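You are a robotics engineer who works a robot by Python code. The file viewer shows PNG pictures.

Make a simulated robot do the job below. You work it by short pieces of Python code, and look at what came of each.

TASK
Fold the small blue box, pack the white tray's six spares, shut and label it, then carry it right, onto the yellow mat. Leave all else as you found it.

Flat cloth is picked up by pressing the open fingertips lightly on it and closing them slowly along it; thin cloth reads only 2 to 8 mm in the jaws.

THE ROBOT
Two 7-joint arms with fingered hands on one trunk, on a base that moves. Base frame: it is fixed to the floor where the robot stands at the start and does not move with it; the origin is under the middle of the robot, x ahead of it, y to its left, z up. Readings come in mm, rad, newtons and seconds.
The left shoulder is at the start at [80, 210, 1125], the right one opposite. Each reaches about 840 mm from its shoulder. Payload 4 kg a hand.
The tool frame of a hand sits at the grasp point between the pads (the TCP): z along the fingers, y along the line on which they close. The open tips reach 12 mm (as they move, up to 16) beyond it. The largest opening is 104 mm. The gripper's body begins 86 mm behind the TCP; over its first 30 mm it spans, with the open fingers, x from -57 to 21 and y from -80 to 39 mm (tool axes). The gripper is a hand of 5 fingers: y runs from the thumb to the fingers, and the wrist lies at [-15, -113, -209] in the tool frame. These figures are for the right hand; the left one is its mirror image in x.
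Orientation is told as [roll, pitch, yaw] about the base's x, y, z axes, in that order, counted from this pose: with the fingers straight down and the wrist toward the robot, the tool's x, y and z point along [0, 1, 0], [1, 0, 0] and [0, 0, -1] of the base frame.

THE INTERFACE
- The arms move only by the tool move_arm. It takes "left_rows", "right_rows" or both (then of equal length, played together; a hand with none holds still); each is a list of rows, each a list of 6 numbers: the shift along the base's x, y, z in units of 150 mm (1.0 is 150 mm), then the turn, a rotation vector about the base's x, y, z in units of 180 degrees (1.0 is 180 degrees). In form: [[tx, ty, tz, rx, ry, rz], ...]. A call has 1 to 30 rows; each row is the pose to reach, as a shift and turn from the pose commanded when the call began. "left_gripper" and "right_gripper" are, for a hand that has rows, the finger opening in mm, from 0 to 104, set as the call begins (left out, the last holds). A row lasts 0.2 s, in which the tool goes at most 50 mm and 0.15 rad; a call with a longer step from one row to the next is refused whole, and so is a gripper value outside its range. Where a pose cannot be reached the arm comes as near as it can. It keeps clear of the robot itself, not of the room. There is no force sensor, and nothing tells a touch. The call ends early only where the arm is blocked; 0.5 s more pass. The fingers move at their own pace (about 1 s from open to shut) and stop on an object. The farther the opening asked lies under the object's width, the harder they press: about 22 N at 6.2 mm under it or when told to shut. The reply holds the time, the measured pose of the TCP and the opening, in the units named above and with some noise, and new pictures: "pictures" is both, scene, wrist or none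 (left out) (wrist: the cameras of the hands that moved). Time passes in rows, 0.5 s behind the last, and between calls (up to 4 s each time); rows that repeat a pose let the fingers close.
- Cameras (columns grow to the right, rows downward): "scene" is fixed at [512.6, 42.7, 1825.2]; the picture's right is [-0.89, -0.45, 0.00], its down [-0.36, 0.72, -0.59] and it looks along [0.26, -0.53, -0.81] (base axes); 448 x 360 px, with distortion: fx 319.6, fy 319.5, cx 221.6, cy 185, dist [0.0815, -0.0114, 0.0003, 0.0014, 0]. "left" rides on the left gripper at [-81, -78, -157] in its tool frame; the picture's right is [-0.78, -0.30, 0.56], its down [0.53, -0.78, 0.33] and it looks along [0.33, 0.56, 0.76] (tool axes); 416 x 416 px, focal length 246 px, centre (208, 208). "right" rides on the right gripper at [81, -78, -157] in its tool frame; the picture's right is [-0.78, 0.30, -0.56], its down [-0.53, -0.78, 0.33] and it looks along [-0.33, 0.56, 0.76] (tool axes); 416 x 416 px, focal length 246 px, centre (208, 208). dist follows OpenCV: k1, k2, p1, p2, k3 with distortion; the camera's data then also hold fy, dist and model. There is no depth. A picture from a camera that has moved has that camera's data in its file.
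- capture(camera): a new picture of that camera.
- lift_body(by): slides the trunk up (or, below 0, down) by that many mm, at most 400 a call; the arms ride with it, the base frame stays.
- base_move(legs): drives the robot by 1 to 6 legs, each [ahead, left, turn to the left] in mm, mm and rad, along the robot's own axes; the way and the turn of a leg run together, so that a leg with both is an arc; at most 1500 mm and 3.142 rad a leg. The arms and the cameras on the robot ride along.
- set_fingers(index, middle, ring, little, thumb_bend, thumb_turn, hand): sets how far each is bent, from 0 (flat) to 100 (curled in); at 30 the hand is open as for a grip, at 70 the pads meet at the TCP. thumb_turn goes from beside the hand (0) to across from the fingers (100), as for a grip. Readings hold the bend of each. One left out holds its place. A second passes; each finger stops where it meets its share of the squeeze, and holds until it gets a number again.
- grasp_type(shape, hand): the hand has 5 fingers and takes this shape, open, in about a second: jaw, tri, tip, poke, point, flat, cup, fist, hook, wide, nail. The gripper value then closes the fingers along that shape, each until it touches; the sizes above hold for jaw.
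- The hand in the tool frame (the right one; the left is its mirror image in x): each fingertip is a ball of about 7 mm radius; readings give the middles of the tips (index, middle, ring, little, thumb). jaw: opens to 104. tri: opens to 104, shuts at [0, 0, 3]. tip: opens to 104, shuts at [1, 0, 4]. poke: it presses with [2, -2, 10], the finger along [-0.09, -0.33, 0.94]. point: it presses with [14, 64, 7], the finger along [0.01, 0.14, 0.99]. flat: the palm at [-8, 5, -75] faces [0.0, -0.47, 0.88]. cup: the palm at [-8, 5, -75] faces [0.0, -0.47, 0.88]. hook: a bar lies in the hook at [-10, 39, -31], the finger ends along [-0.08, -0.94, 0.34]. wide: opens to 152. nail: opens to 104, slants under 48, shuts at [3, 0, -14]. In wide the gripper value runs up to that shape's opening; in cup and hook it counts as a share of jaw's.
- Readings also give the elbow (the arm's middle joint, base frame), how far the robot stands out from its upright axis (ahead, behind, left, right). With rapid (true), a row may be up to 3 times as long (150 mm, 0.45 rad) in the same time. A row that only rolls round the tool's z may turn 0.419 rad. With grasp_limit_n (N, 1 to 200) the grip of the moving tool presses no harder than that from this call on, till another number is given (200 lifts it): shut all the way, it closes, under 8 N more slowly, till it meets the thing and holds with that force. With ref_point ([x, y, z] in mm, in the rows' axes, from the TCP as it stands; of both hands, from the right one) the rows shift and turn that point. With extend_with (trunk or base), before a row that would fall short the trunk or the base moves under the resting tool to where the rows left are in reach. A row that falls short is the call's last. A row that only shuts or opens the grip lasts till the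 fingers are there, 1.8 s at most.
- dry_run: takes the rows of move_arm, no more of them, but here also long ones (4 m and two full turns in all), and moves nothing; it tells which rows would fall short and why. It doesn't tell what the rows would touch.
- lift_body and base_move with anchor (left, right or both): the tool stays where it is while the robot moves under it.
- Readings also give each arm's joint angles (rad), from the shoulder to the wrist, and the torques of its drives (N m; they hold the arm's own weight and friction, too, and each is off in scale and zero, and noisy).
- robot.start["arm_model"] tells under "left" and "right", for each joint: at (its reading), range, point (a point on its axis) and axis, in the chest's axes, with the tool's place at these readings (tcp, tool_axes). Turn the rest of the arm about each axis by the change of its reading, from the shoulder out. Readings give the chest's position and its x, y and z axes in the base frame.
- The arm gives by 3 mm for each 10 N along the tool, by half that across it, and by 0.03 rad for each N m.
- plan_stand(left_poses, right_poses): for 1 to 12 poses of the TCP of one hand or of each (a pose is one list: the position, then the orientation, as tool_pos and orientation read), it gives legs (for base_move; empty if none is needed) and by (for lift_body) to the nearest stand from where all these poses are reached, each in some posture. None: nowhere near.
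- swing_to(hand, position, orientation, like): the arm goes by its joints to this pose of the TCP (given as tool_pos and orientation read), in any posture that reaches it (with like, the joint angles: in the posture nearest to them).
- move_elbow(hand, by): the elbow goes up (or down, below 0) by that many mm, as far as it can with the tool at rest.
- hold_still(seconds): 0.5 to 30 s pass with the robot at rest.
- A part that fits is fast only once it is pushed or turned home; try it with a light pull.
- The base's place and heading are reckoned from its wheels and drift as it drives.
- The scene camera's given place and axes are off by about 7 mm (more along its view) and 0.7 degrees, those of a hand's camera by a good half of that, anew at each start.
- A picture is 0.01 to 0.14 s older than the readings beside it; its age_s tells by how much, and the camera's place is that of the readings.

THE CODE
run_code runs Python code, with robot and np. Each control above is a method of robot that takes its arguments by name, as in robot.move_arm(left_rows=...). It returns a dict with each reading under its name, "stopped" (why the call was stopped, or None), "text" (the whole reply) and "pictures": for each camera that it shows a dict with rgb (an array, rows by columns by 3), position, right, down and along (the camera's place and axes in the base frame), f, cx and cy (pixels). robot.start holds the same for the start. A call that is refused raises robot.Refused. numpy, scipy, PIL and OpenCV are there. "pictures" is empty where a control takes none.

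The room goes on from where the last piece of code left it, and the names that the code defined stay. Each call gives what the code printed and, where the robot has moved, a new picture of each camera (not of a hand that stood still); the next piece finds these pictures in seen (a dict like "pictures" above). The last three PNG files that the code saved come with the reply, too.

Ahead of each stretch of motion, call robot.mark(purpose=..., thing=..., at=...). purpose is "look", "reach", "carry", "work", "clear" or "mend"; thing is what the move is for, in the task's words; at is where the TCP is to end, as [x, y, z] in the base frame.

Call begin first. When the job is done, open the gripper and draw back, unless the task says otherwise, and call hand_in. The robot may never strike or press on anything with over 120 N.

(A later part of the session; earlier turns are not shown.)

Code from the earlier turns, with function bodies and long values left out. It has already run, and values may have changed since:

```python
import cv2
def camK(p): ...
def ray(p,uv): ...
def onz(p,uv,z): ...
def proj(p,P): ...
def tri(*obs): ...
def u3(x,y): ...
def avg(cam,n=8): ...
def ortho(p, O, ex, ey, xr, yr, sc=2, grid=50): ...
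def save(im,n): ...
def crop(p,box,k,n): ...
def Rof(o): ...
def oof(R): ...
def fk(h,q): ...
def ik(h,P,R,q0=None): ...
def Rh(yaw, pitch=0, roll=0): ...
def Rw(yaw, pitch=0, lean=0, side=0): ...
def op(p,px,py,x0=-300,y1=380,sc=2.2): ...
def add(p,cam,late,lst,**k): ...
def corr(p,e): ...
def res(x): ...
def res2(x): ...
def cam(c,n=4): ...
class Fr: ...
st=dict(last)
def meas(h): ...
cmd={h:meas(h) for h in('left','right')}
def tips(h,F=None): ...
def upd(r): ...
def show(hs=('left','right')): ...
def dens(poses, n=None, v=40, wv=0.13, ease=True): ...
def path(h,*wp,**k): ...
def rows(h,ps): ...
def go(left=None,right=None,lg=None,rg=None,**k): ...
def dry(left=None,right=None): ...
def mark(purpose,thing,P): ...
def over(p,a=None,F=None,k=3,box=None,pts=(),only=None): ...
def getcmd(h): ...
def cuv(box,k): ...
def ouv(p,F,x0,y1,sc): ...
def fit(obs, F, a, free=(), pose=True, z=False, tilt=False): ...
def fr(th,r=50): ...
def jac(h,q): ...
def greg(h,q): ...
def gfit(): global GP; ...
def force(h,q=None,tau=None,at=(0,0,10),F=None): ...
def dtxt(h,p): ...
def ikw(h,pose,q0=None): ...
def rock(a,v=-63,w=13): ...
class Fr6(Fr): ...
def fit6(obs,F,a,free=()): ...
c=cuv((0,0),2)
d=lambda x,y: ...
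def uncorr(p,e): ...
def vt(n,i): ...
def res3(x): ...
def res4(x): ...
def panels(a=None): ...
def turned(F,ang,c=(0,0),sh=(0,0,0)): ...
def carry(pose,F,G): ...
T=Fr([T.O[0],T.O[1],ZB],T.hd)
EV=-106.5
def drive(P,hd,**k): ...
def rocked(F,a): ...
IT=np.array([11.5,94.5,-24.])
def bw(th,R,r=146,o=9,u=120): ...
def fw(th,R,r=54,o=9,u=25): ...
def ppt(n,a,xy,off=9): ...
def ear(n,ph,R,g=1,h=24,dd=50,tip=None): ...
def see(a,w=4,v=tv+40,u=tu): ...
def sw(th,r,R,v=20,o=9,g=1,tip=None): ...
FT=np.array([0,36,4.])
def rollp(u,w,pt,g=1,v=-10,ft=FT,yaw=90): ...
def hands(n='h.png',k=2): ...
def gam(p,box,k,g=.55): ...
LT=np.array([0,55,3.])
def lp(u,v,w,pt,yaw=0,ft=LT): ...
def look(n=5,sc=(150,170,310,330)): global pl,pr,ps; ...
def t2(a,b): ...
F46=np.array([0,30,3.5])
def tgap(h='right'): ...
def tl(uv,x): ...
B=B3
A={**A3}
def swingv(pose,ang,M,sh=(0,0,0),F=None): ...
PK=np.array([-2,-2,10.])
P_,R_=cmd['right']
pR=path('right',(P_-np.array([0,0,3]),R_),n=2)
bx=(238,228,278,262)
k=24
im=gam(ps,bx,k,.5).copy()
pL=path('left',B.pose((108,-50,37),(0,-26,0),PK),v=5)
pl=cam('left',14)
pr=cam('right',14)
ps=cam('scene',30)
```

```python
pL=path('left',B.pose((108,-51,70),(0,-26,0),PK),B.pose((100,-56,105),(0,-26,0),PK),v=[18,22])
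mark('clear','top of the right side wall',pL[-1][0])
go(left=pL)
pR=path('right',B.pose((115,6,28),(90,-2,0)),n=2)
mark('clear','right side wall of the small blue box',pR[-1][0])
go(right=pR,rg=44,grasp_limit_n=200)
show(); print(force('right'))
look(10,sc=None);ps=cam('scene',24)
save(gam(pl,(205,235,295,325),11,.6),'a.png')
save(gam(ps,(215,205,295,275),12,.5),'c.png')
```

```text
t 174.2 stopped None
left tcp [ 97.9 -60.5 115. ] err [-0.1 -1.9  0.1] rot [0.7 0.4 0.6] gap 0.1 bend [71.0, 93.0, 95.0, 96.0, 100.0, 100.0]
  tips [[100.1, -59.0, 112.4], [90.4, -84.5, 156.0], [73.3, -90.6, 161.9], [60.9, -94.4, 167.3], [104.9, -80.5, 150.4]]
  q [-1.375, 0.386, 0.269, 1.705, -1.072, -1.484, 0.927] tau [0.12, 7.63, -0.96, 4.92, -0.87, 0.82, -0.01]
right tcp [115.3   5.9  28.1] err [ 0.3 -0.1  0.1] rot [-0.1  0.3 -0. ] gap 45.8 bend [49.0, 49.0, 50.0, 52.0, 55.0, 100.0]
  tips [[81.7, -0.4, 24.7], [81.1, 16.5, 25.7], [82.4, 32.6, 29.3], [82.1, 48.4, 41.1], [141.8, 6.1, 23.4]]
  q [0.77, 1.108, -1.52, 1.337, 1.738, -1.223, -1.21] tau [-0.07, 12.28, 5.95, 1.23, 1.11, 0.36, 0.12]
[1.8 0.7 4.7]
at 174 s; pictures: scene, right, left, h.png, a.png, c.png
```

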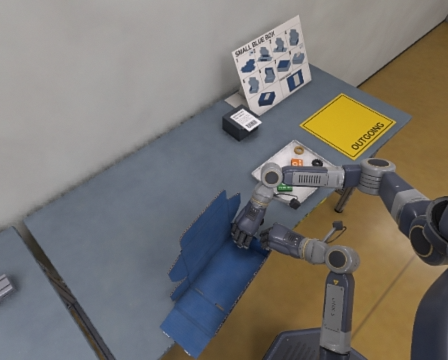

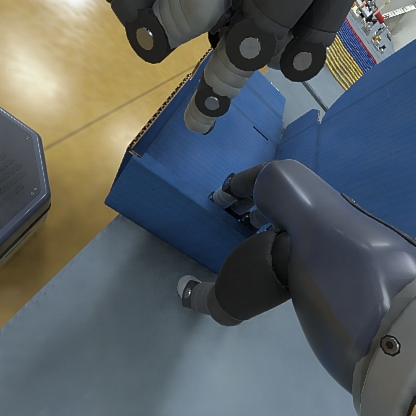

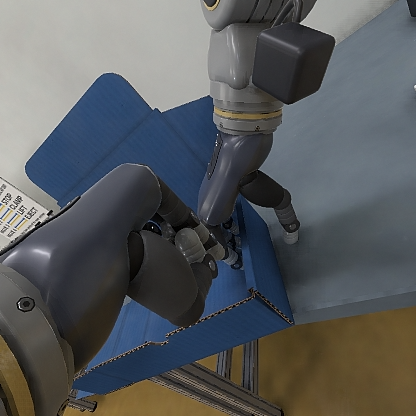

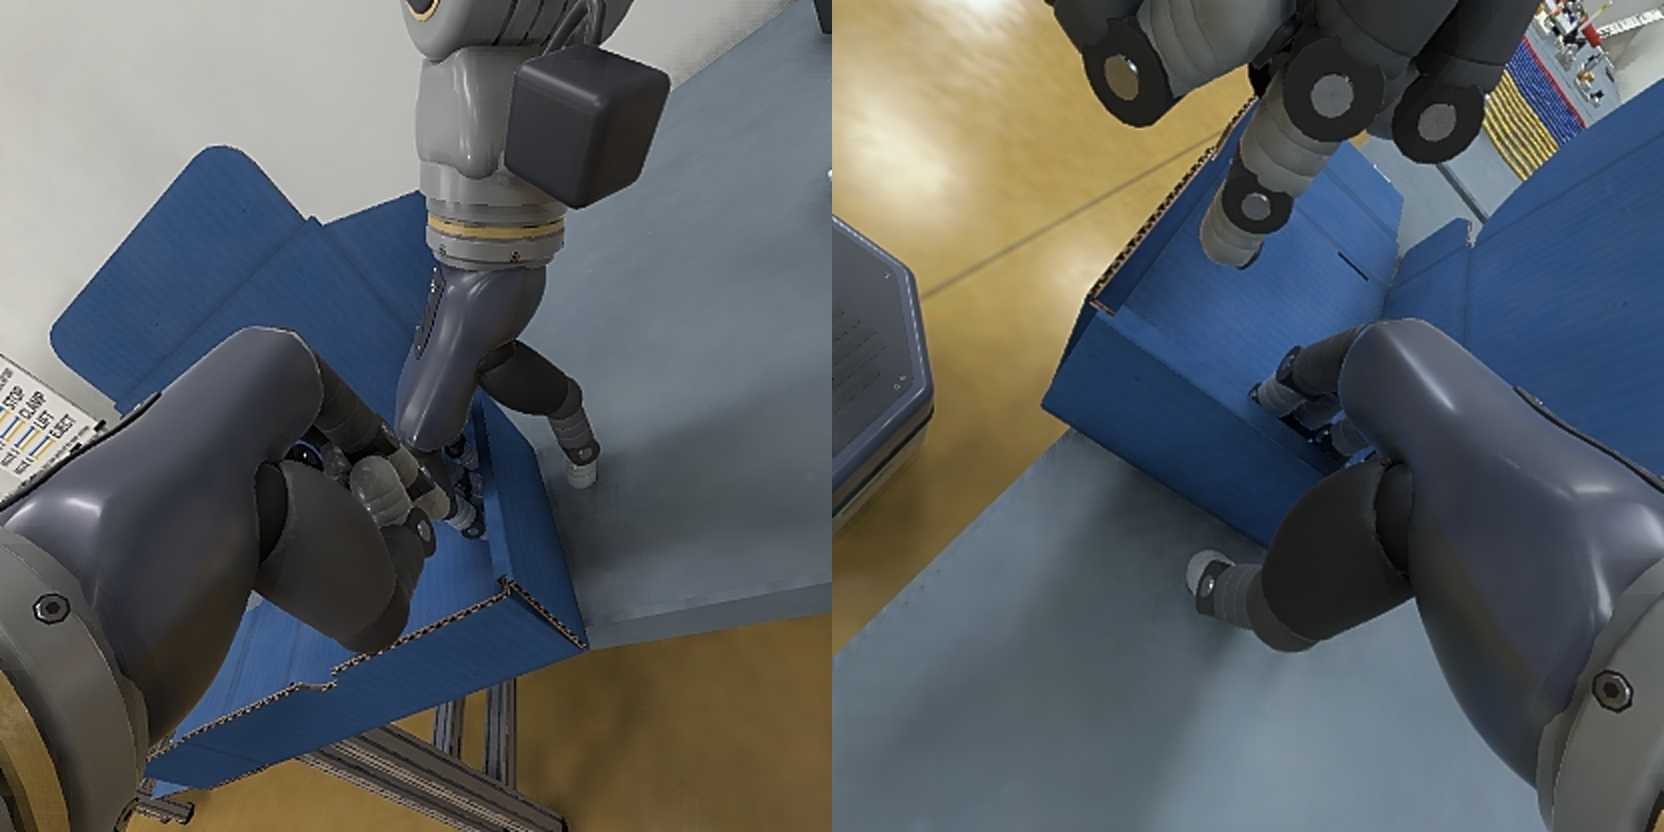

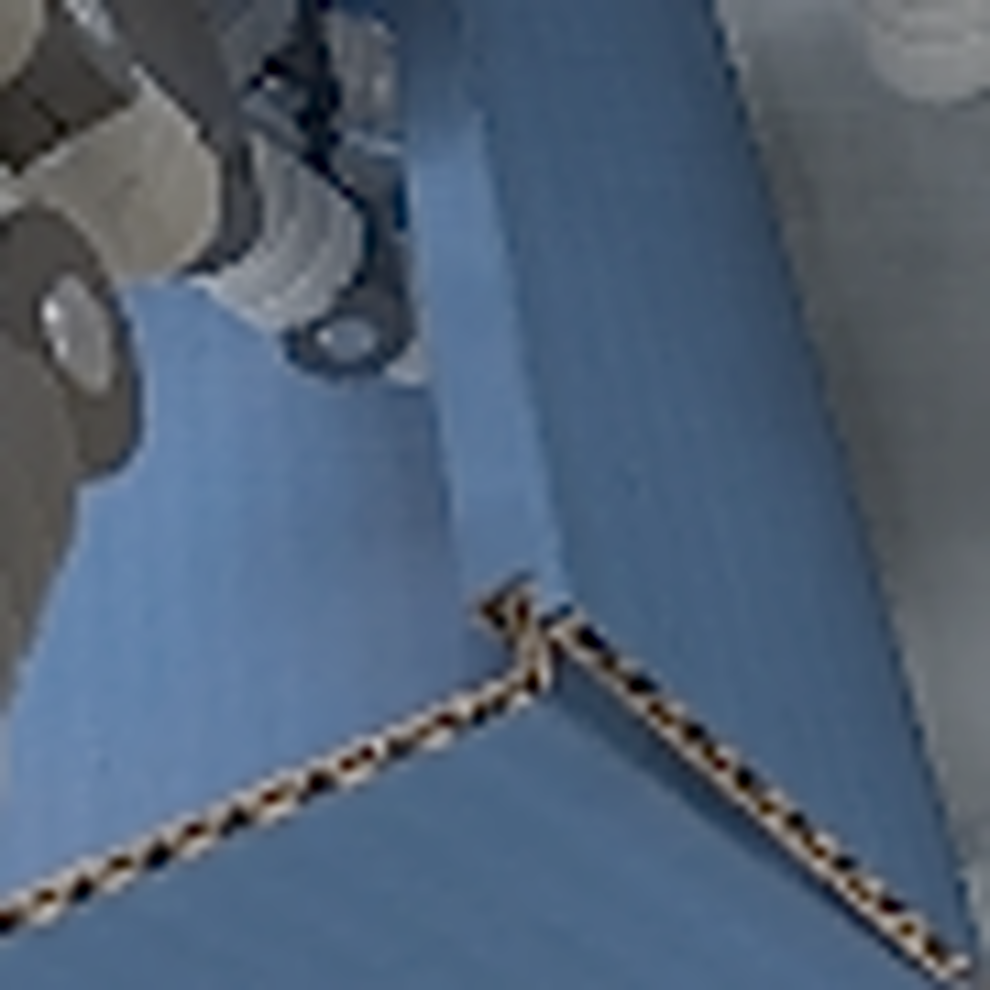

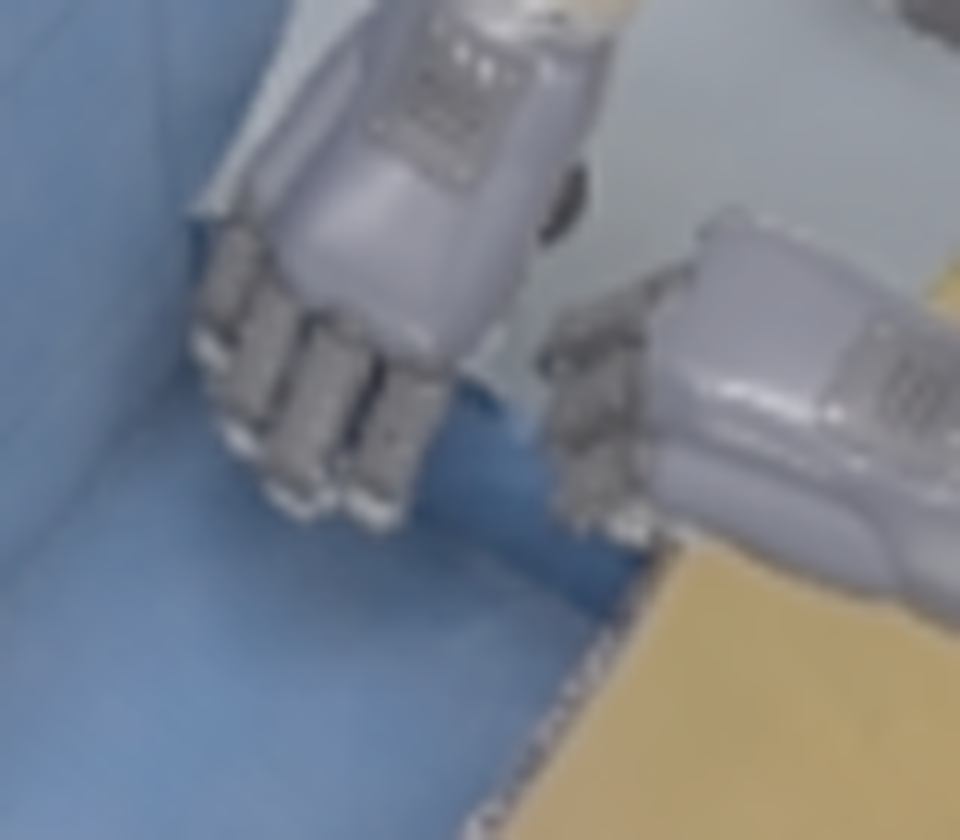

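```python
pl=cam('left',14);pr=cam('right',14);ps=cam('scene',14)
A={**A,'SR':90,'IR':180,'FR':90,'KR':90,'F':87,'K':87,'L':0,'KL':-10}
obs=[(pr,'SR',0,d(1041,406)),(pr,'SR',1,d(1095,317)),(pr,'F',2,d(1090,298)),(pr,'slotL1','c',d(1352,266)),(pr,'K',3,d(1471,245)),(pl,'SR',0,c(588,647)),(pl,'SR',1,c(513,581)),(pl,'F',2,c(508,594)),(pl,'F',(2,3),c(240,710)),(pl,'F',(0,1),c(300,749)),(pl,'L',2,c(313,216))]
B3,A3=fit(obs,B,A,free=('F','K','L'),pose=True)
save(np.hstack([over(pl,A3,B3,k=2),over(pr,A3,B3,k=2)]),'h.png')
save(over(ps,A3,B3,k=5,box=(145,180,285,360)),'s.png')
save(np.hstack([gam(pr,(265,95,335,165),9,.6),gam(pl,(62,346,132,416),9,.6)]),'a.png')
```

```text
shift [-3.2  4.2  0.  -2.7] T [ 23.7 -65.8   0. ] 9.6 {'F': 85.9, 'K': 88.3, 'L': -2.0} res [ 0.4  0.8  4.3 -1.8  1.6  1.4  1.2  2.7 -0.2  0.2  3.5  3.2  0.9  1.5  2.4  1.9  2.  -2.6  0.5  0.6]
at 174 s; pictures: h.png, s.png, a.png
```

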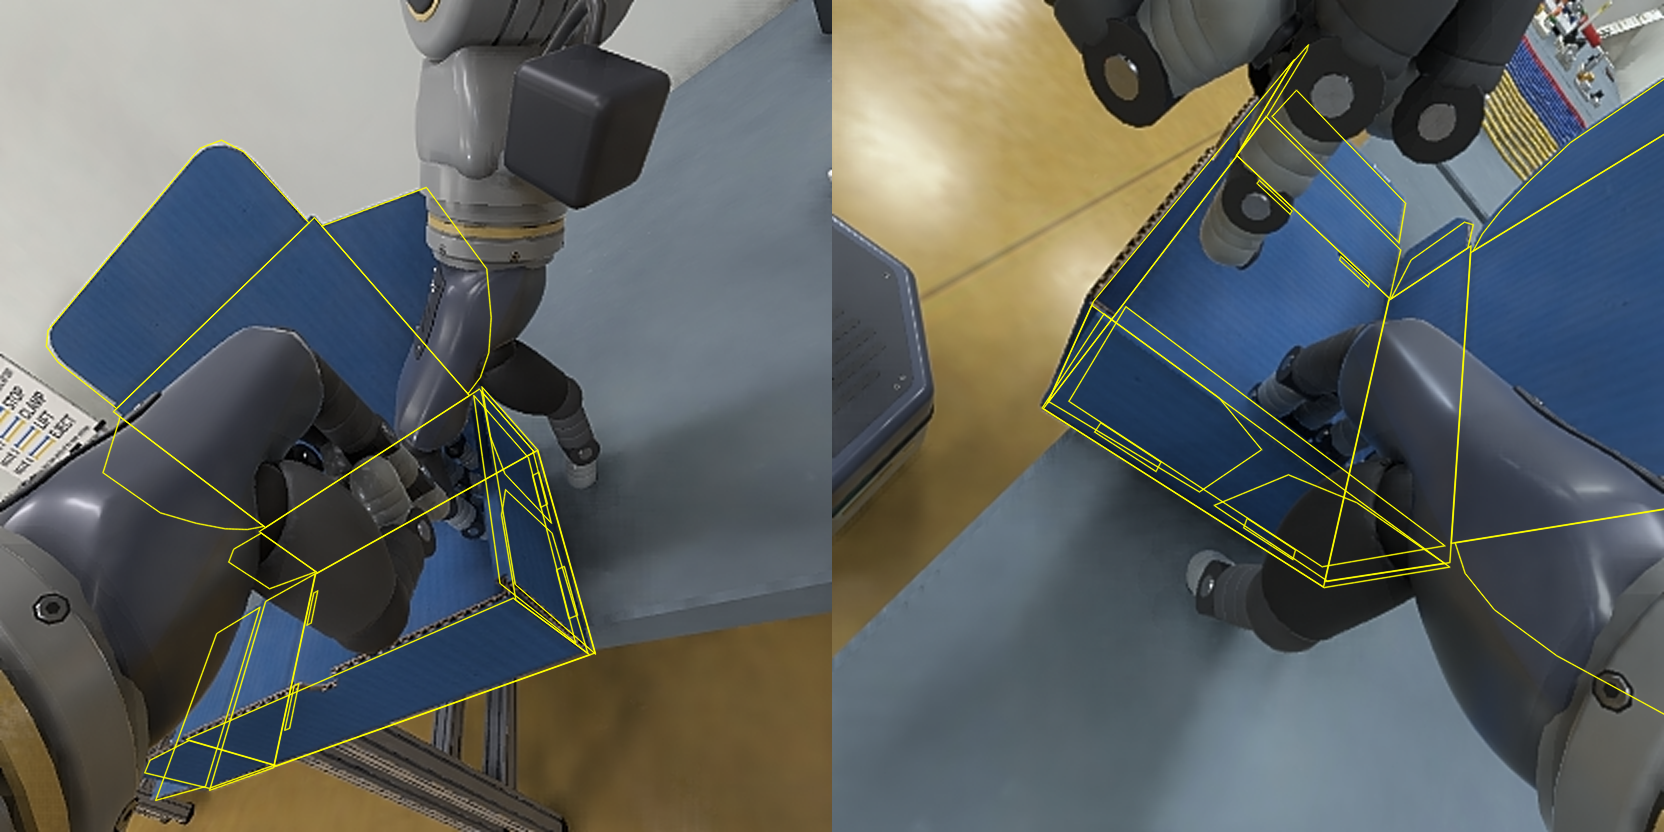

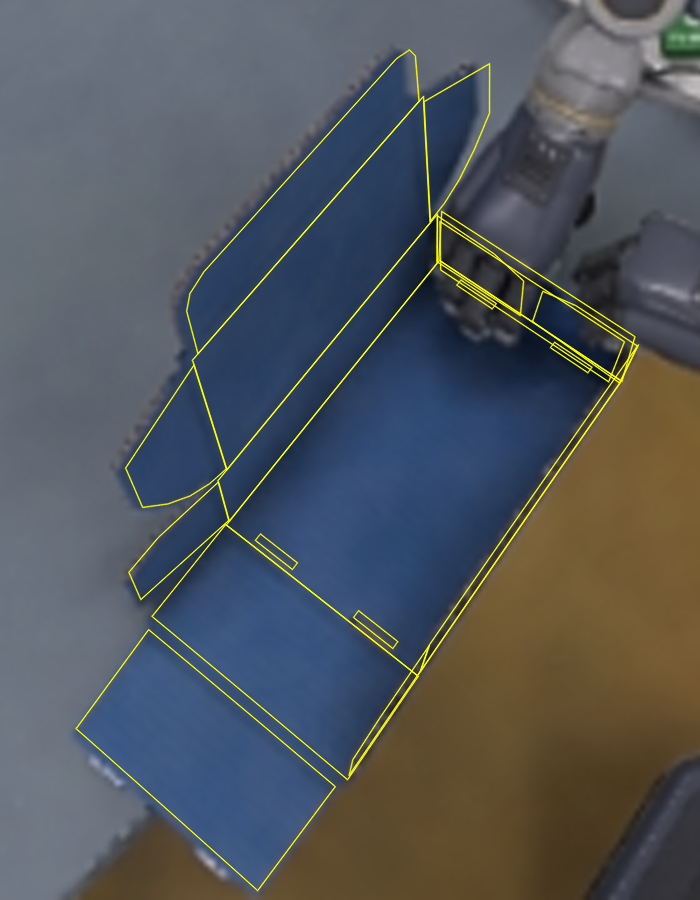

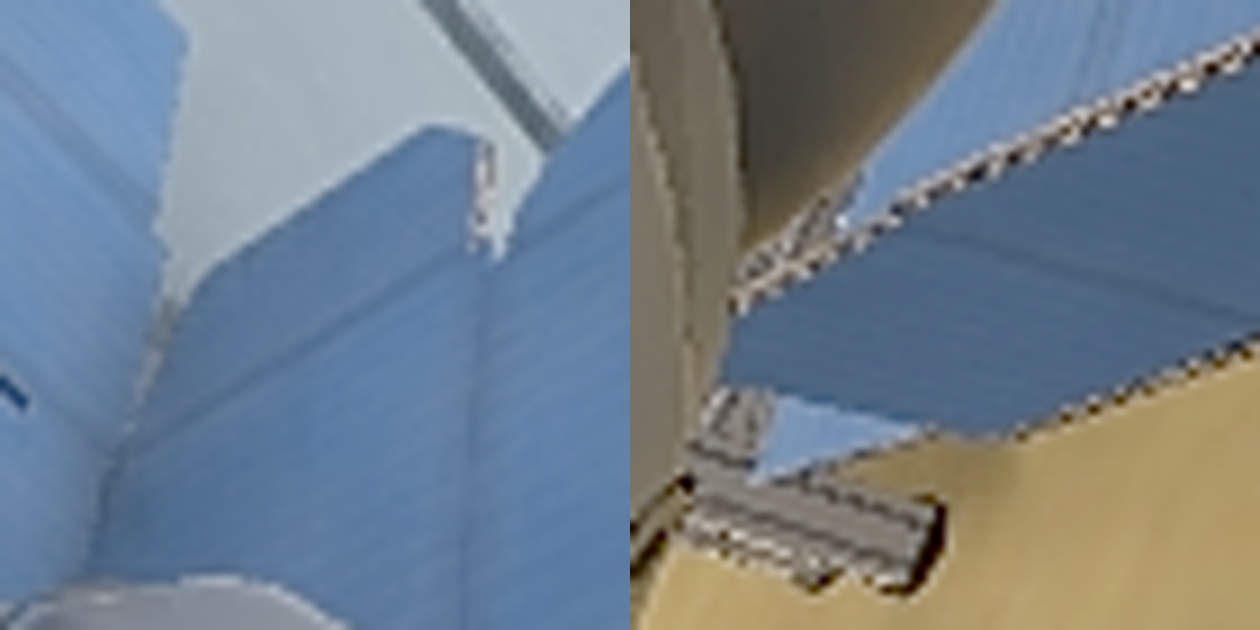

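```python
B=B3;A={**A3}
P,R=meas('left')
def tl2(uv,x):
    o,v=ray(pr,d(*uv));o=R.T@(o-P);v=R.T@v;return (o+v*(x-o[0])/v[0]).round(1)
for nm,uv,x in[('thumb ip',(1122,78),-15),('idx pip',(1328,95),-13),('mid pip',(1436,122),2),('idx dip',(1257,206),-10),('idx tip',(1230,240),-2)]: print(nm,tl2(uv,x))
print(B.loc(np.r_[st['robot x, y, heading'][:2],0]),np.degrees(st['robot x, y, heading'][2])-B.hd)
```

```text
thumb ip [-15.  -23.7 -28.2]
idx pip [-13.   10.4 -34.3]
mid pip [  2.   29.9 -29.7]
idx dip [-10.    2.3 -10.2]
idx tip [-2.  -3.7  5.6]
[ -12.68 -469.28 -821.29] -1.629420058366783
at 174 s; pictures: none, as the robot has not moved
```

```python
def hmodel(h,shape,op=60):
    # spheres (name,x,y,z,r) for the right hand; mirrored for the left
    S=[('palm',-5,5,-92,20),('palm2',-35,5,-95,20),('body',-15,-40,-125,33),('wr1',-15,-80,-170,40),('wr2',-15,-113,-209,48),('cam',85,-84,-165,24),('brk',45,-90,-175,12)]
    xs=[6,-11,-27.5,-43];dz=[0,0,-4,-17]
    if shape=='jaw':
        y=op/2+7
        for i,n in enumerate('imrl'):
            S+=[(n+'tip',xs[i],y,3.5+dz[i],7),(n+'dip',xs[i],y+10*(1-op/150),-9+dz[i],8),(n+'pip',xs[i],38+op*.25,-28-op*.08+dz[i]*.7,9),(n+'mcp',xs[i],27,-68+dz[i]*.4,12)]
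        S+=[('ttip',0,-y,3,7.5),('tip_',0,-(y*.62+19),-15,9.5),('tmcp',2,-(y*.3+28),-46,12.5),('tmc',5,-(y*.12+24),-68,17)]
    else:
        S+=[('mpip',-10,30,-30,9),('rpip',-26,28,-34,9),('lpip',-42,22,-45,9)]+[(n+'mcp',xs[i],27,-68+dz[i]*.4,12) for i,n in enumerate('imrl')]
        if shape=='poke': S+=[('itip',2,.5,3.6,7),('idip',3,3,-11,8),('ipip',5,11,-34,9),('tip_',6,-24,-28,10),('ttip',6,-3,-41,8),('tmcp',3,-40,-55,13),('tmc',5,-28,-72,17)]
        else: S+=[('itip',11.5,96,-25,7),('idip',11,82,-33,8),('ipip',10,60,-47,9),('ttip',18,31,-27,7.5),('tip_',14,10,-27,10),('tmcp',8,-15,-45,13),('tmc',5,-20,-70,17)]
    return [(n,np.array([x if h=='right' else -x,y,z],float),r) for n,x,y,z,r in S]
def pdist(X,pg):
    c0=pg.mean(0);n=np.linalg.svd(pg-c0)[2];e=n[:2];h=(X-c0)@n[2];q=(X-c0)@e.T;Q=(pg-c0)@e.T
    sd=cv2.pointPolygonTest(Q.astype(np.float32),(float(q[0]),float(q[1])),True)
    return abs(h) if sd>=0 else float(np.hypot(h,sd))
def clear(h,poses,shape,a,op=60,F=None,only=None,thr=6):
    F=F or B;pg={k:v for k,v in panels(a).items() if not k.startswith('slot') and (only is None or k in only)};out={}
    for i,(P,R) in enumerate(poses):
        for n,x,r in hmodel(h,shape,op):
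            X=F.loc(P+R@x)
            for k_,v_ in pg.items():
                dd_=pdist(X,v_)-r-1.2
                if dd_<thr and dd_<out.get((k_,n),(1e9,))[0]: out[(k_,n)]=(round(dd_,1),i)
    return sorted(out.items(),key=lambda kv:kv[1][0])
PB=np.array([-2,.5,3.6])
def earp(s,ph,R,w=45,dd=52,o=9,F=None):
    t=np.radians(ph);return (F or B).pose((-(112.6+dd*np.cos(t)+o*np.sin(t)),s*(73.5-dd*np.sin(t)+o*np.cos(t)),w),R,PB)
B2=turned(B,-2.5,c=(111,0),sh=(0,16,0))
print(T.loc(B2.O).round(1),B2.hd-T.hd,[round(float((EV-T.loc(B2.O)[1]-u*np.sin(np.radians(B2.hd-T.hd)))/np.cos(np.radians(B2.hd-T.hd))),0) for u in(-257,-172,-97,0,115)])
RB=(0,-30,0,-25)
def backear(F): return [F.pose((-60,-50,118),(0,-26,0,-10),PB),F.pose((-165,20,105),RB,PB),F.pose((-176,92,76),RB,PB),earp(1,-10,RB,o=17,dd=56,F=F),earp(1,30,RB,F=F),earp(1,60,(0,-25,0,-18),F=F),earp(1,90,(0,-18,0,-10),F=F),earp(1,115,(0,-10,0,-5),F=F),earp(1,134,(0,-6,0,-3),F=F)]
pL=path('left',*backear(B2),v=[46,46,40,24,24,24,24,22,18])
print(len(pL),dtxt('left',pL)); print(clear('left',pL,'poke',A,F=B2,only=('LL','L','LF','K','F','FL','SL','base')))
print(clear('left',pL[:11],'poke',A,F=B2,only=('KL',)))
```

```text
[  8.  -66.5   0. ] 7.053531683541003 [-8.0, -19.0, -28.0, -40.0, -55.0]
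19 every row is in reach
[]
[(('KL', 'idip'), (1.0, 10)), (('KL', 'itip'), (np.float64(5.3), 10))]
at 174 s; pictures: scene
```

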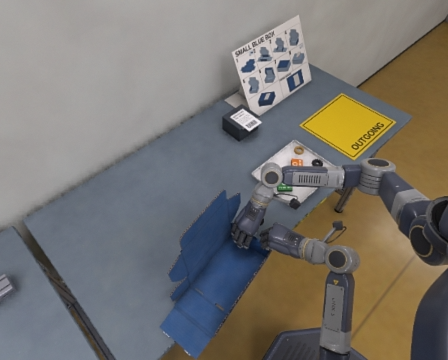

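```python
import inspect
print(A); print(B.__dict__); print(T.__dict__)
look(3)
```

```text
{'F': np.float64(85.8811709884878), 'K': np.float64(88.32040537788265), 'L': np.float64(-1.9943030295976045), 'LR': np.float64(7.198910752873742), 'KR': 90, 'KL': -10, 'FR': 90, 'SR': 90, 'IR': 180}
{'O': array([ 656.39, -319.76,  821.29]), 'hd': np.float64(-10.746468316458998), 'Rz': array([[ 0.98,  0.19,  0.  ],
       [-0.19,  0.98, -0.  ],
       [-0.  ,  0.  ,  1.  ]]), 'ev': array([ 0.98, -0.19, -0.  ]), 'eu': array([-0.19, -0.98, -0.  ]), 'ew': array([ 0., -0.,  1.])}
{'O': array([ 726.3 , -320.3 ,  821.29]), 'hd': -20.3, 'Rz': array([[ 0.94,  0.35,  0.  ],
       [-0.35,  0.94, -0.  ],
       [-0.  ,  0.  ,  1.  ]]), 'ev': array([ 0.94, -0.35, -0.  ]), 'eu': array([-0.35, -0.94, -0.  ]), 'ew': array([ 0., -0.,  1.])}
at 174 s; pictures: h.png, s.png
```

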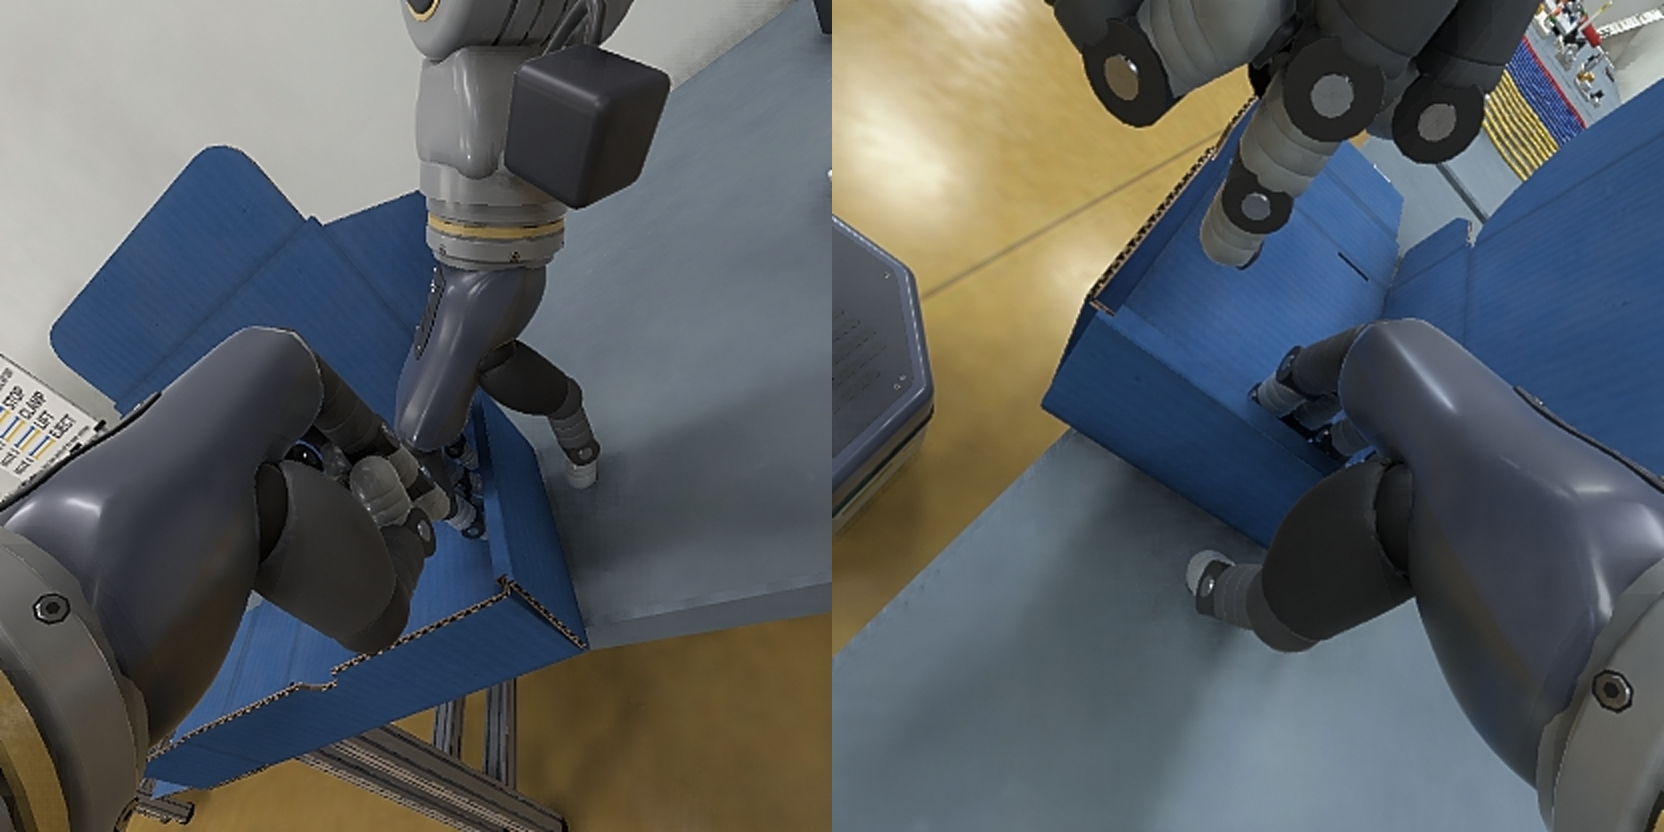

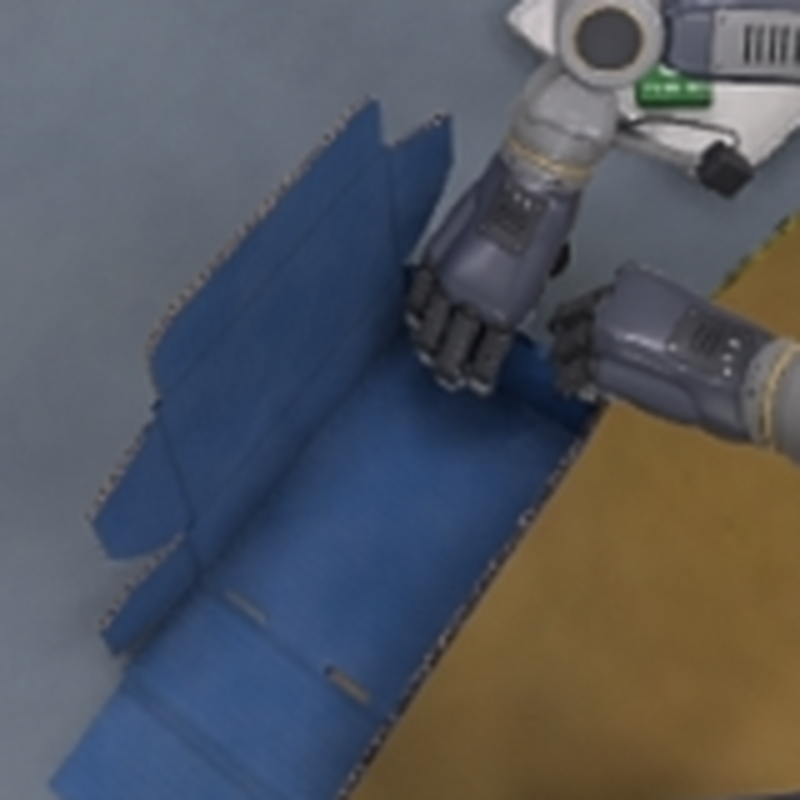

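```python
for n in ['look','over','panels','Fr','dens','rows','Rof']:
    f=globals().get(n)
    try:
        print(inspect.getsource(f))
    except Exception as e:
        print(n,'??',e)
print(RB,PB,PK,IT,FT,F46,LT)
save(cv2.resize(ps['rgb'],None,fx=3,fy=3,interpolation=cv2.INTER_CUBIC),'s.png')
show()
```

```text
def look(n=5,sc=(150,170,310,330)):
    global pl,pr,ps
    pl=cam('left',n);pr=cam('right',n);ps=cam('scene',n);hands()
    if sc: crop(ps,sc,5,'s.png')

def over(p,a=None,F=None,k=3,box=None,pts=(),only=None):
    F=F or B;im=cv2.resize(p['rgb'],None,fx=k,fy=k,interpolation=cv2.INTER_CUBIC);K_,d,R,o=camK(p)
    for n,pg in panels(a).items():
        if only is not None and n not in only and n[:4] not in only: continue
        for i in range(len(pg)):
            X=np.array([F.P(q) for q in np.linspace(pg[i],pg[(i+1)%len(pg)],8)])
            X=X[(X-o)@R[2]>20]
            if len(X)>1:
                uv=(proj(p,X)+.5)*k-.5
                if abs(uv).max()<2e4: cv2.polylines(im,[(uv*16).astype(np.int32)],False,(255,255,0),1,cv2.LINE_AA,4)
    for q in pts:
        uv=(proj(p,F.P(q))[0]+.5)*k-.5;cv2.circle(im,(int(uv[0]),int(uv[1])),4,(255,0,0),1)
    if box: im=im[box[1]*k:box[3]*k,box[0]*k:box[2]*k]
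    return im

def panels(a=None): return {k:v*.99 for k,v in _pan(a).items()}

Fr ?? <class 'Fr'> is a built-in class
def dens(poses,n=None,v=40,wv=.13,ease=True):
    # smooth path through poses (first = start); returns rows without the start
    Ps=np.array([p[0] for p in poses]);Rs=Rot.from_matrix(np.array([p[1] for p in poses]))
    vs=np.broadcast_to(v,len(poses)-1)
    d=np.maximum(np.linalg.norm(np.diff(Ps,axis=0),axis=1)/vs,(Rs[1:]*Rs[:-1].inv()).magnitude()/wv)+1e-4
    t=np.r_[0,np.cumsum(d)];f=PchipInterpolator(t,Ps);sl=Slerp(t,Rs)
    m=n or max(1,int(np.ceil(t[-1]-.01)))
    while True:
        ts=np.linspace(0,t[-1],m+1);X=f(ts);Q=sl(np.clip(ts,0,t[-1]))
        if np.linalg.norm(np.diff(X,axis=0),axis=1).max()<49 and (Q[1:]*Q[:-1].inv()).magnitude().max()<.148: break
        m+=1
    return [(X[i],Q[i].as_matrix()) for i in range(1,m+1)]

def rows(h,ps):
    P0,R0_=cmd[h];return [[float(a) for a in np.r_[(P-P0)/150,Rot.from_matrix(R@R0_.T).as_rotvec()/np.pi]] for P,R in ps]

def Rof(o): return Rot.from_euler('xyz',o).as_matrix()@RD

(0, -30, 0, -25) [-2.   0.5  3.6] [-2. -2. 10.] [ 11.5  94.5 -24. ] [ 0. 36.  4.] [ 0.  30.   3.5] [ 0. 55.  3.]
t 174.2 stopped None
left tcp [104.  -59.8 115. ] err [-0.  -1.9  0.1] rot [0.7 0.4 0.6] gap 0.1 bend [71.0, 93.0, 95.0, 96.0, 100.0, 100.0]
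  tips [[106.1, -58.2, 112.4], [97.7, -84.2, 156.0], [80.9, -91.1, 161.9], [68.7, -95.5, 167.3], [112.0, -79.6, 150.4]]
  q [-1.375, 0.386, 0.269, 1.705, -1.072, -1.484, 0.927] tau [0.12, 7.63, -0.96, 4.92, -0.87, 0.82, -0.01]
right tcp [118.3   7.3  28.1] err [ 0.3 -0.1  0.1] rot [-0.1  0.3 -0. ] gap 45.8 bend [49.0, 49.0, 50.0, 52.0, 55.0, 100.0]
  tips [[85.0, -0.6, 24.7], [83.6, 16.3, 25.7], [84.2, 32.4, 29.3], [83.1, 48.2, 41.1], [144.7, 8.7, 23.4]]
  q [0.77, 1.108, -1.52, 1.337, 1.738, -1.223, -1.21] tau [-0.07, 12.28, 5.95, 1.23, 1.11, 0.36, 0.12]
at 174 s; pictures: s.png
```

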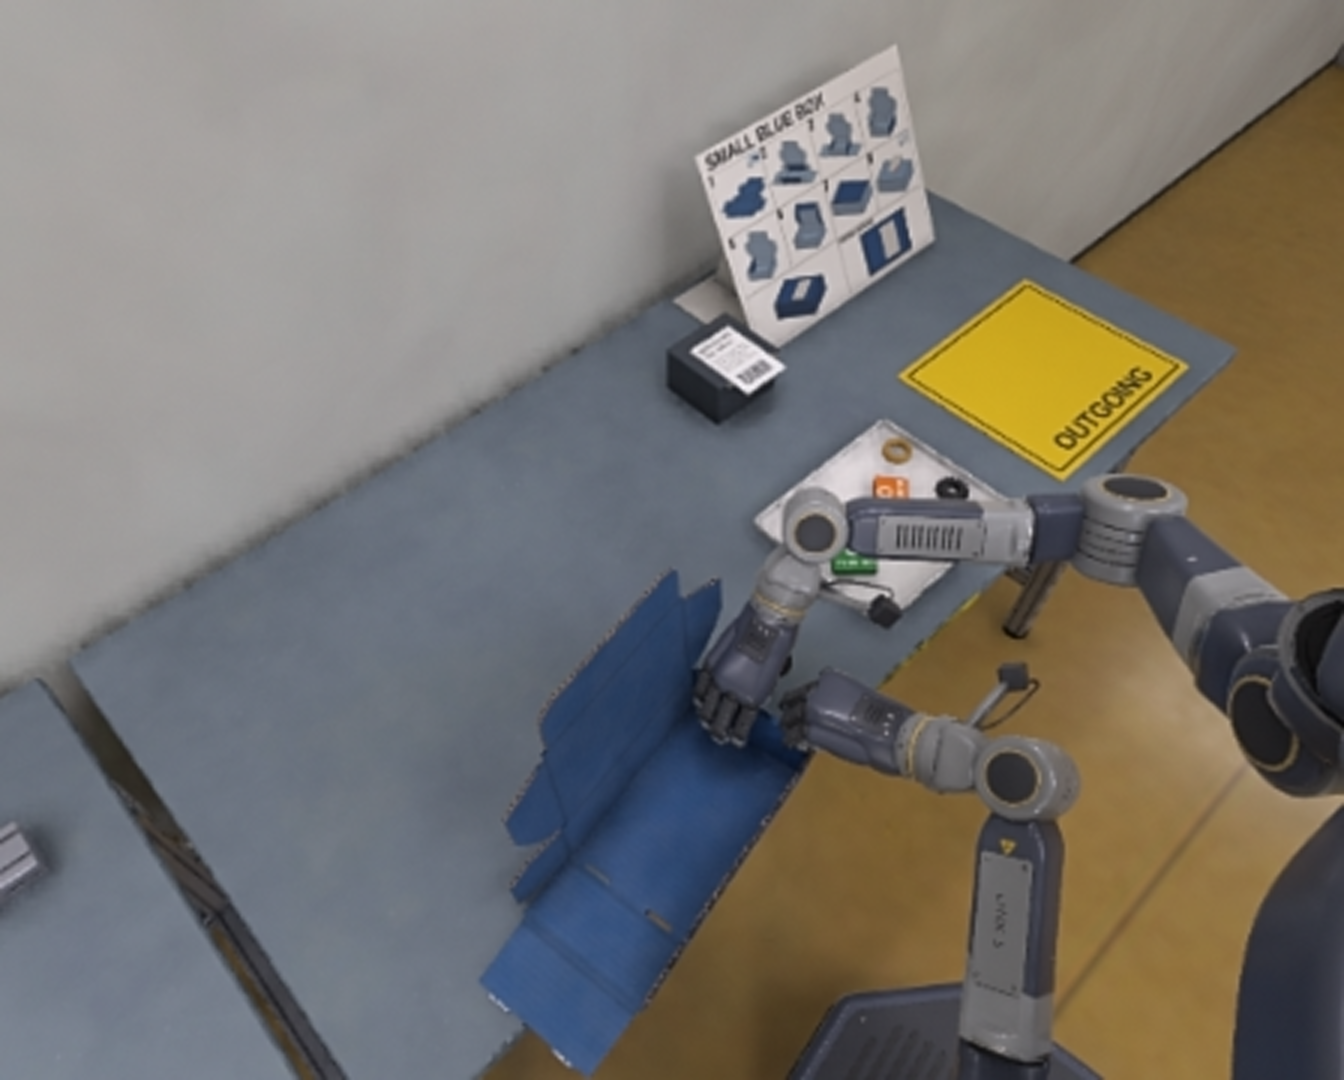

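```python
B2=turned(B,-2.5,c=(111,7),sh=B.ev*16)
def edgev(F,u):
    a=T.loc(F.P(u,0,0))[1];b=T.loc(F.P(u,1,0))[1];return (EV-a)/(b-a)
print([round(edgev(B2,u),1) for u in(111,0,-108,-172,-235)])
def backear(F): return [F.pose((-165,20,105),RB,PB),F.pose((-176,98,78),RB,PB),earp(1,-10,RB,o=22,dd=56,F=F),earp(1,30,RB,F=F),earp(1,60,(0,-25,0,-18),F=F),earp(1,90,(0,-18,0,-10),F=F),earp(1,115,(0,-10,0,-5),F=F),earp(1,132,(0,-6,0,-3),F=F)]
RF=(0,-3,0,-3)
def frontear(F): return [earp(1,128,(0,-6,0,-3),w=84,F=F),F.pose((-150,-70,88),RF,PB),earp(-1,0,RF,o=24,dd=54,w=70,F=F),earp(-1,0,RF,o=16,w=49,F=F)]+[earp(-1,a,RF,w=49,F=F) for a in(30,60,90,115,132)]
cl=cmd['left']
pL=path('left',B2.pose((-40,-50,118),(0,-26,0,-10),PB),*backear(B2),*frontear(B2))
print(len(pL),dtxt('left',pL))
A1={**A,'KL':-10,'FL':0}
print(clear('left',pL,'poke',A1,F=B2,only=['F','K','L','LL','LF']))
p0=dens([B2.pose((-40,-50,118),(0,-26,0,-10),PB),*backear(B2)[:3]],v=8)
print(clear('left',p0,'poke',A1,F=B2,thr=12))
p1=dens(frontear(B2)[:4],v=8)
print(clear('left',p1,'poke',{**A1,'KL':72},F=B2,thr=12))
```

```text
[np.float64(-75.5), np.float64(-61.7), np.float64(-48.4), np.float64(-40.5), np.float64(-32.7)]
25 every row is in reach
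[]
[(('KL', 'idip'), (4.7, 32)), (('KL', 'tip_'), (6.2, 32)), (('KL', 'itip'), (9.1, 30))]
[(('FL', 'idip'), (0.8, 21)), (('FL', 'itip'), (np.float64(3.5), 21))]
at 174 s; pictures: scene
```

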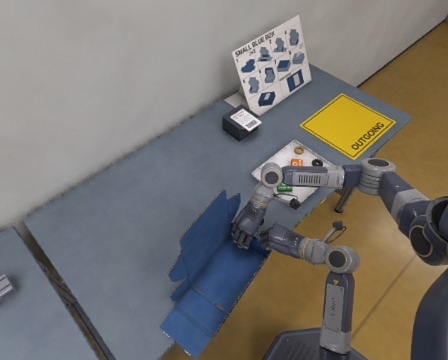

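```python
g0=B.pose((111.5,7,31),(90,-2,0));g1=carry(g0,B,B2);g2=(g1[0]+[0,0,-8],g1[1])
pR=path('right',g0,n=2)+[g0]*2+dens([g0,g1],n=3)+dens([g1,g2],n=2)
pL=path('left',B2.pose((0,-55,120),(0,-26,0,-5),PB),B2.pose((-150,10,112),RB,PB),n=9)
print(dtxt('right',pR),dtxt('left',pL))
mark('carry','small blue box',g2[0])
go(left=pL,right=pR,rg=0)
Bold=B;B=B2
show();print(force('right'),force('left'))
look(4)
save(np.hstack([over(pl,{**A,'FL':0},k=2),over(pr,{**A,'FL':0},k=2)]),'h.png')
save(over(ps,A,k=5,box=(140,170,310,360)),'s.png')
```

```text
every row is in reach every row is in reach
t 177.3 stopped None
left tcp [-153.1    5.8  112.8] err [-0.1 -2.  -0.9] rot [0.7 0.6 0.6] gap 0.1 bend [71.0, 93.0, 95.0, 96.0, 100.0, 100.0]
  tips [[-150.1, 7.4, 111.4], [-176.5, -21.1, 145.1], [-194.2, -27.7, 142.8], [-207.6, -31.9, 142.3], [-161.1, -16.8, 146.5]]
  q [-0.939, -0.166, 0.911, 2.089, 0.262, -0.792, 0.347] tau [-0.2, 1.57, 0.31, 6.0, 0.11, 1.32, -0.04]
right tcp [112.7   6.7  26.6] err [ 1.2 -0.3  3.6] rot [-0.1  0.3  0.1] gap 4.5 bend [71.0, 70.0, 69.0, 70.0, 65.0, 100.0]
  tips [[107.2, -1.6, 23.6], [105.7, 18.6, 23.4], [103.0, 34.7, 27.6], [103.3, 48.8, 39.4], [125.9, 7.1, 24.4]]
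  q [0.738, 1.119, -1.518, 1.306, 1.728, -1.166, -1.136] tau [-0.63, 10.17, 2.74, -0.05, 0.15, 0.74, 0.12]
[-1.1  2.3 -6.4] [-1.1 -3.8  1. ]
at 177 s; pictures: scene, right, left, h.png, s.png
```

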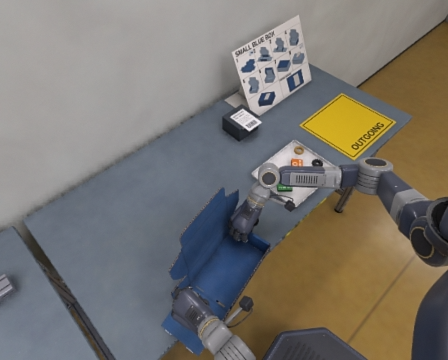

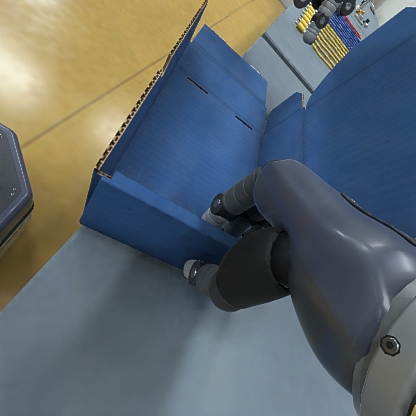

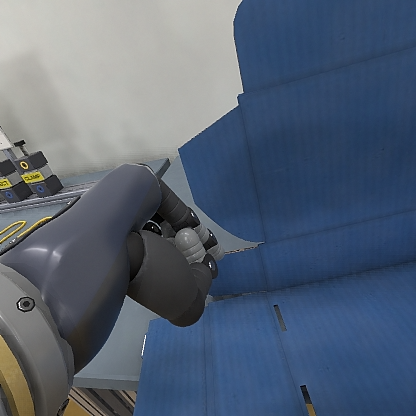

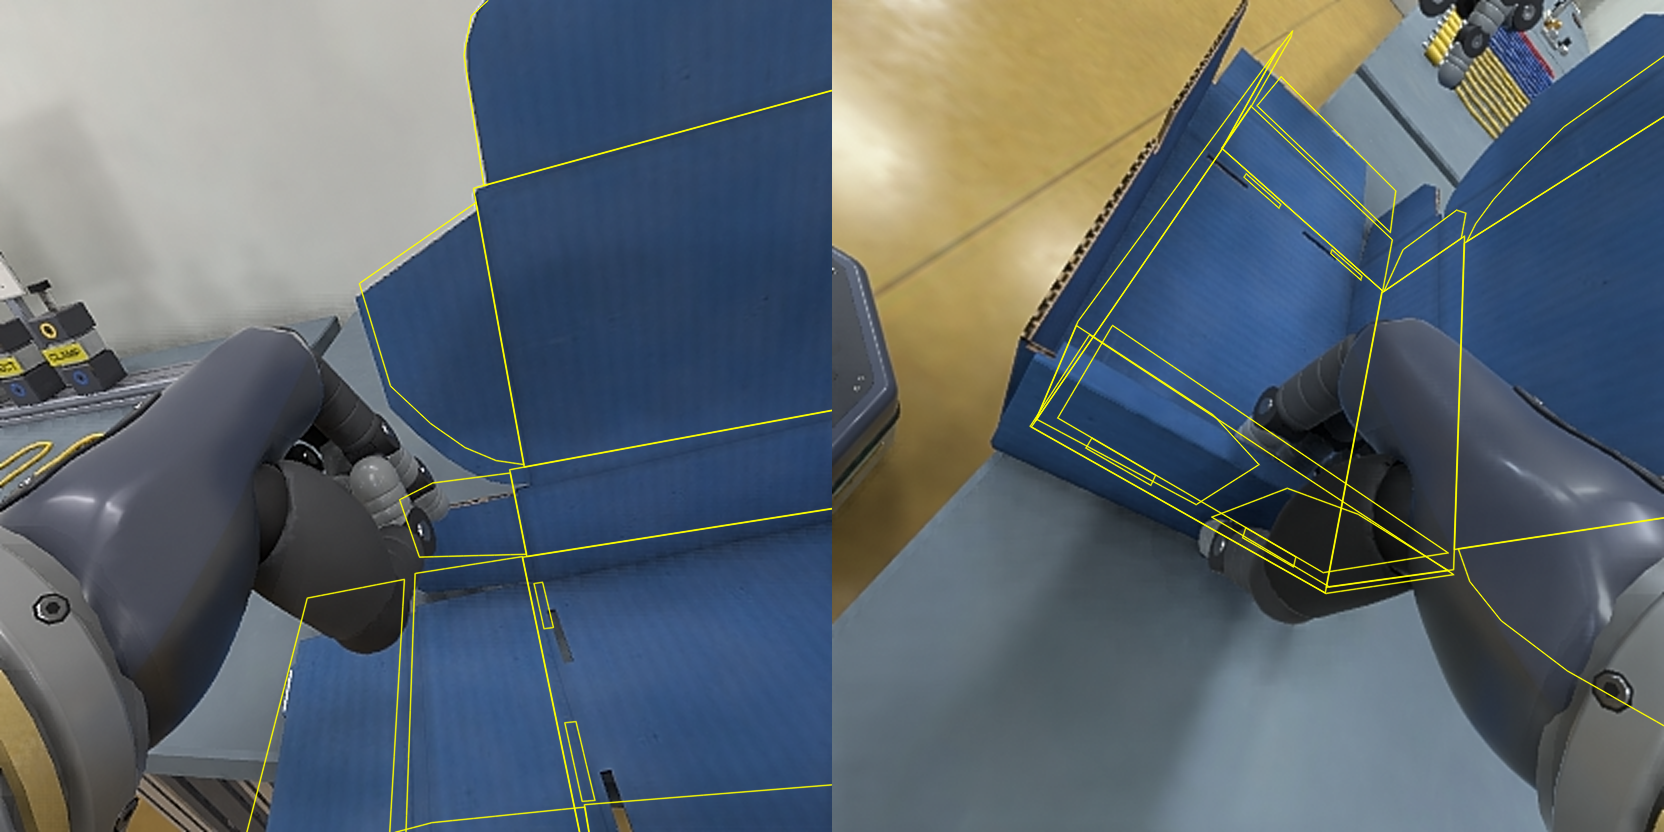

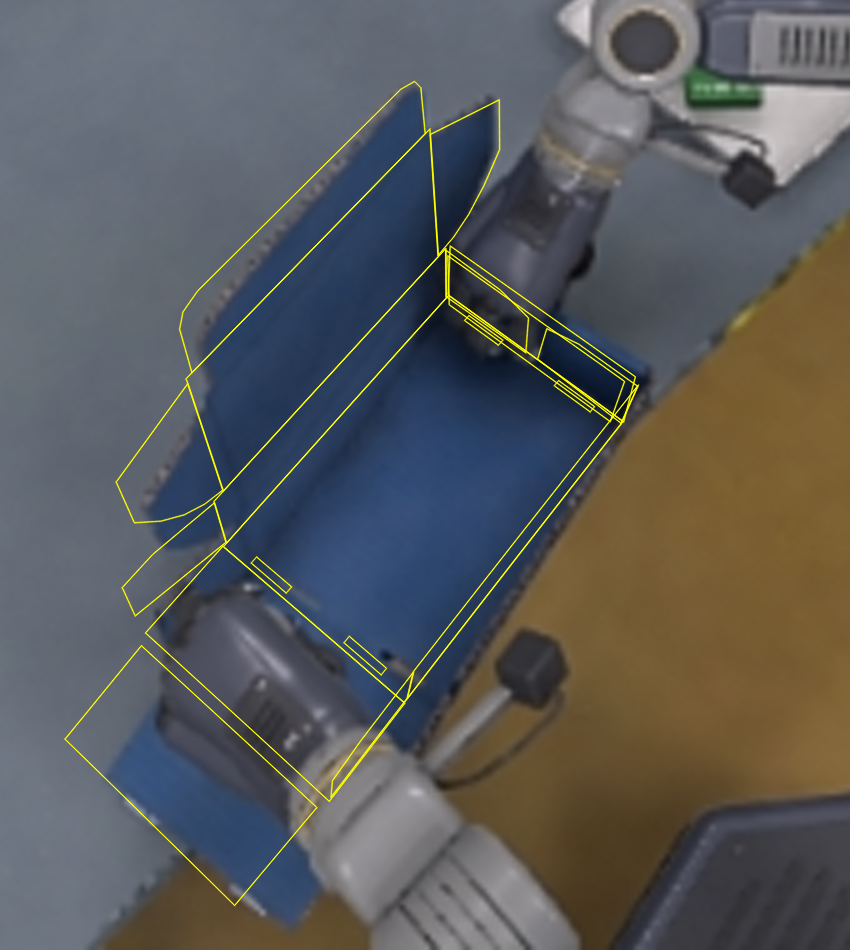

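```python
print({k:v.round(1).tolist() for k,v in panels({**A,'FL':0}).items() if k in('base','B','F','K','FL','KL','SL','IL','L','LL','slotL1','slotL2') or k.startswith('slot')})
save(np.hstack([over(pl,{**A,'FL':0},F=Bold,k=2),over(pr,{**A,'FL':0},F=Bold,k=2)]),'h.png')
save(over(ps,A,F=Bold,k=5,box=(140,170,310,360)),'s.png')
```

```text
{'base': [[-115.3, -74.2, 0.0], [115.3, -74.2, 0.0], [115.3, 74.2, 0.0], [-115.3, 74.2, 0.0]], 'F': [[-112.6, -74.2, 0.0], [112.6, -74.2, 0.0], [112.6, -79.1, 67.1], [-112.6, -79.1, 67.1]], 'K': [[-112.6, 74.2, 0.0], [112.6, 74.2, 0.0], [112.6, 76.2, 67.6], [-112.6, 76.2, 67.6]], 'L': [[-104.4, 76.2, 67.6], [104.4, 76.2, 67.6], [104.4, 85.5, 211.2], [-104.4, 85.5, 211.2]], 'slotR1': [[106.9, 23.8, 0.0], [111.9, 23.8, 0.0], [111.9, 53.5, 0.0], [106.9, 53.5, 0.0]], 'slotR-1': [[106.9, -23.8, 0.0], [111.9, -23.8, 0.0], [111.9, -53.5, 0.0], [106.9, -53.5, 0.0]], 'FL': [[-112.6, -74.4, 2.0], [-182.2, -74.4, 2.0], [-182.2, -77.9, 51.3], [-158.4, -78.7, 62.2], [-112.6, -78.9, 65.2]], 'KL': [[-112.6, 74.3, 2.0], [-181.1, 86.4, 1.6], [-181.1, 87.8, 51.1], [-157.7, 84.0, 62.1], [-112.6, 76.2, 65.3]], 'SL': [[-115.3, -74.7, 0.0], [-184.1, -74.7, 0.0], [-184.1, 74.7, 0.0], [-115.3, 74.7, 0.0]], 'IL': [[-191.1, -71.3, 0.0], [-256.7, -68.3, 0.0], [-256.7, 68.3, 0.0], [-191.1, 71.3, 0.0]], 'LL': [[-104.4, 76.3, 69.3], [-118.8, 76.7, 75.2], [-133.6, 77.5, 87.1], [-148.5, 78.7, 105.8], [-163.4, 80.3, 131.5], [-163.4, 83.8, 184.9], [-104.4, 85.1, 205.6]], 'slotL1': [[-106.9, 23.8, 0.0], [-111.9, 23.8, 0.0], [-111.9, 53.5, 0.0], [-106.9, 53.5, 0.0]], 'slotL-1': [[-106.9, -23.8, 0.0], [-111.9, -23.8, 0.0], [-111.9, -53.5, 0.0], [-106.9, -53.5, 0.0]]}
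at 177 s; pictures: h.png, s.png
```

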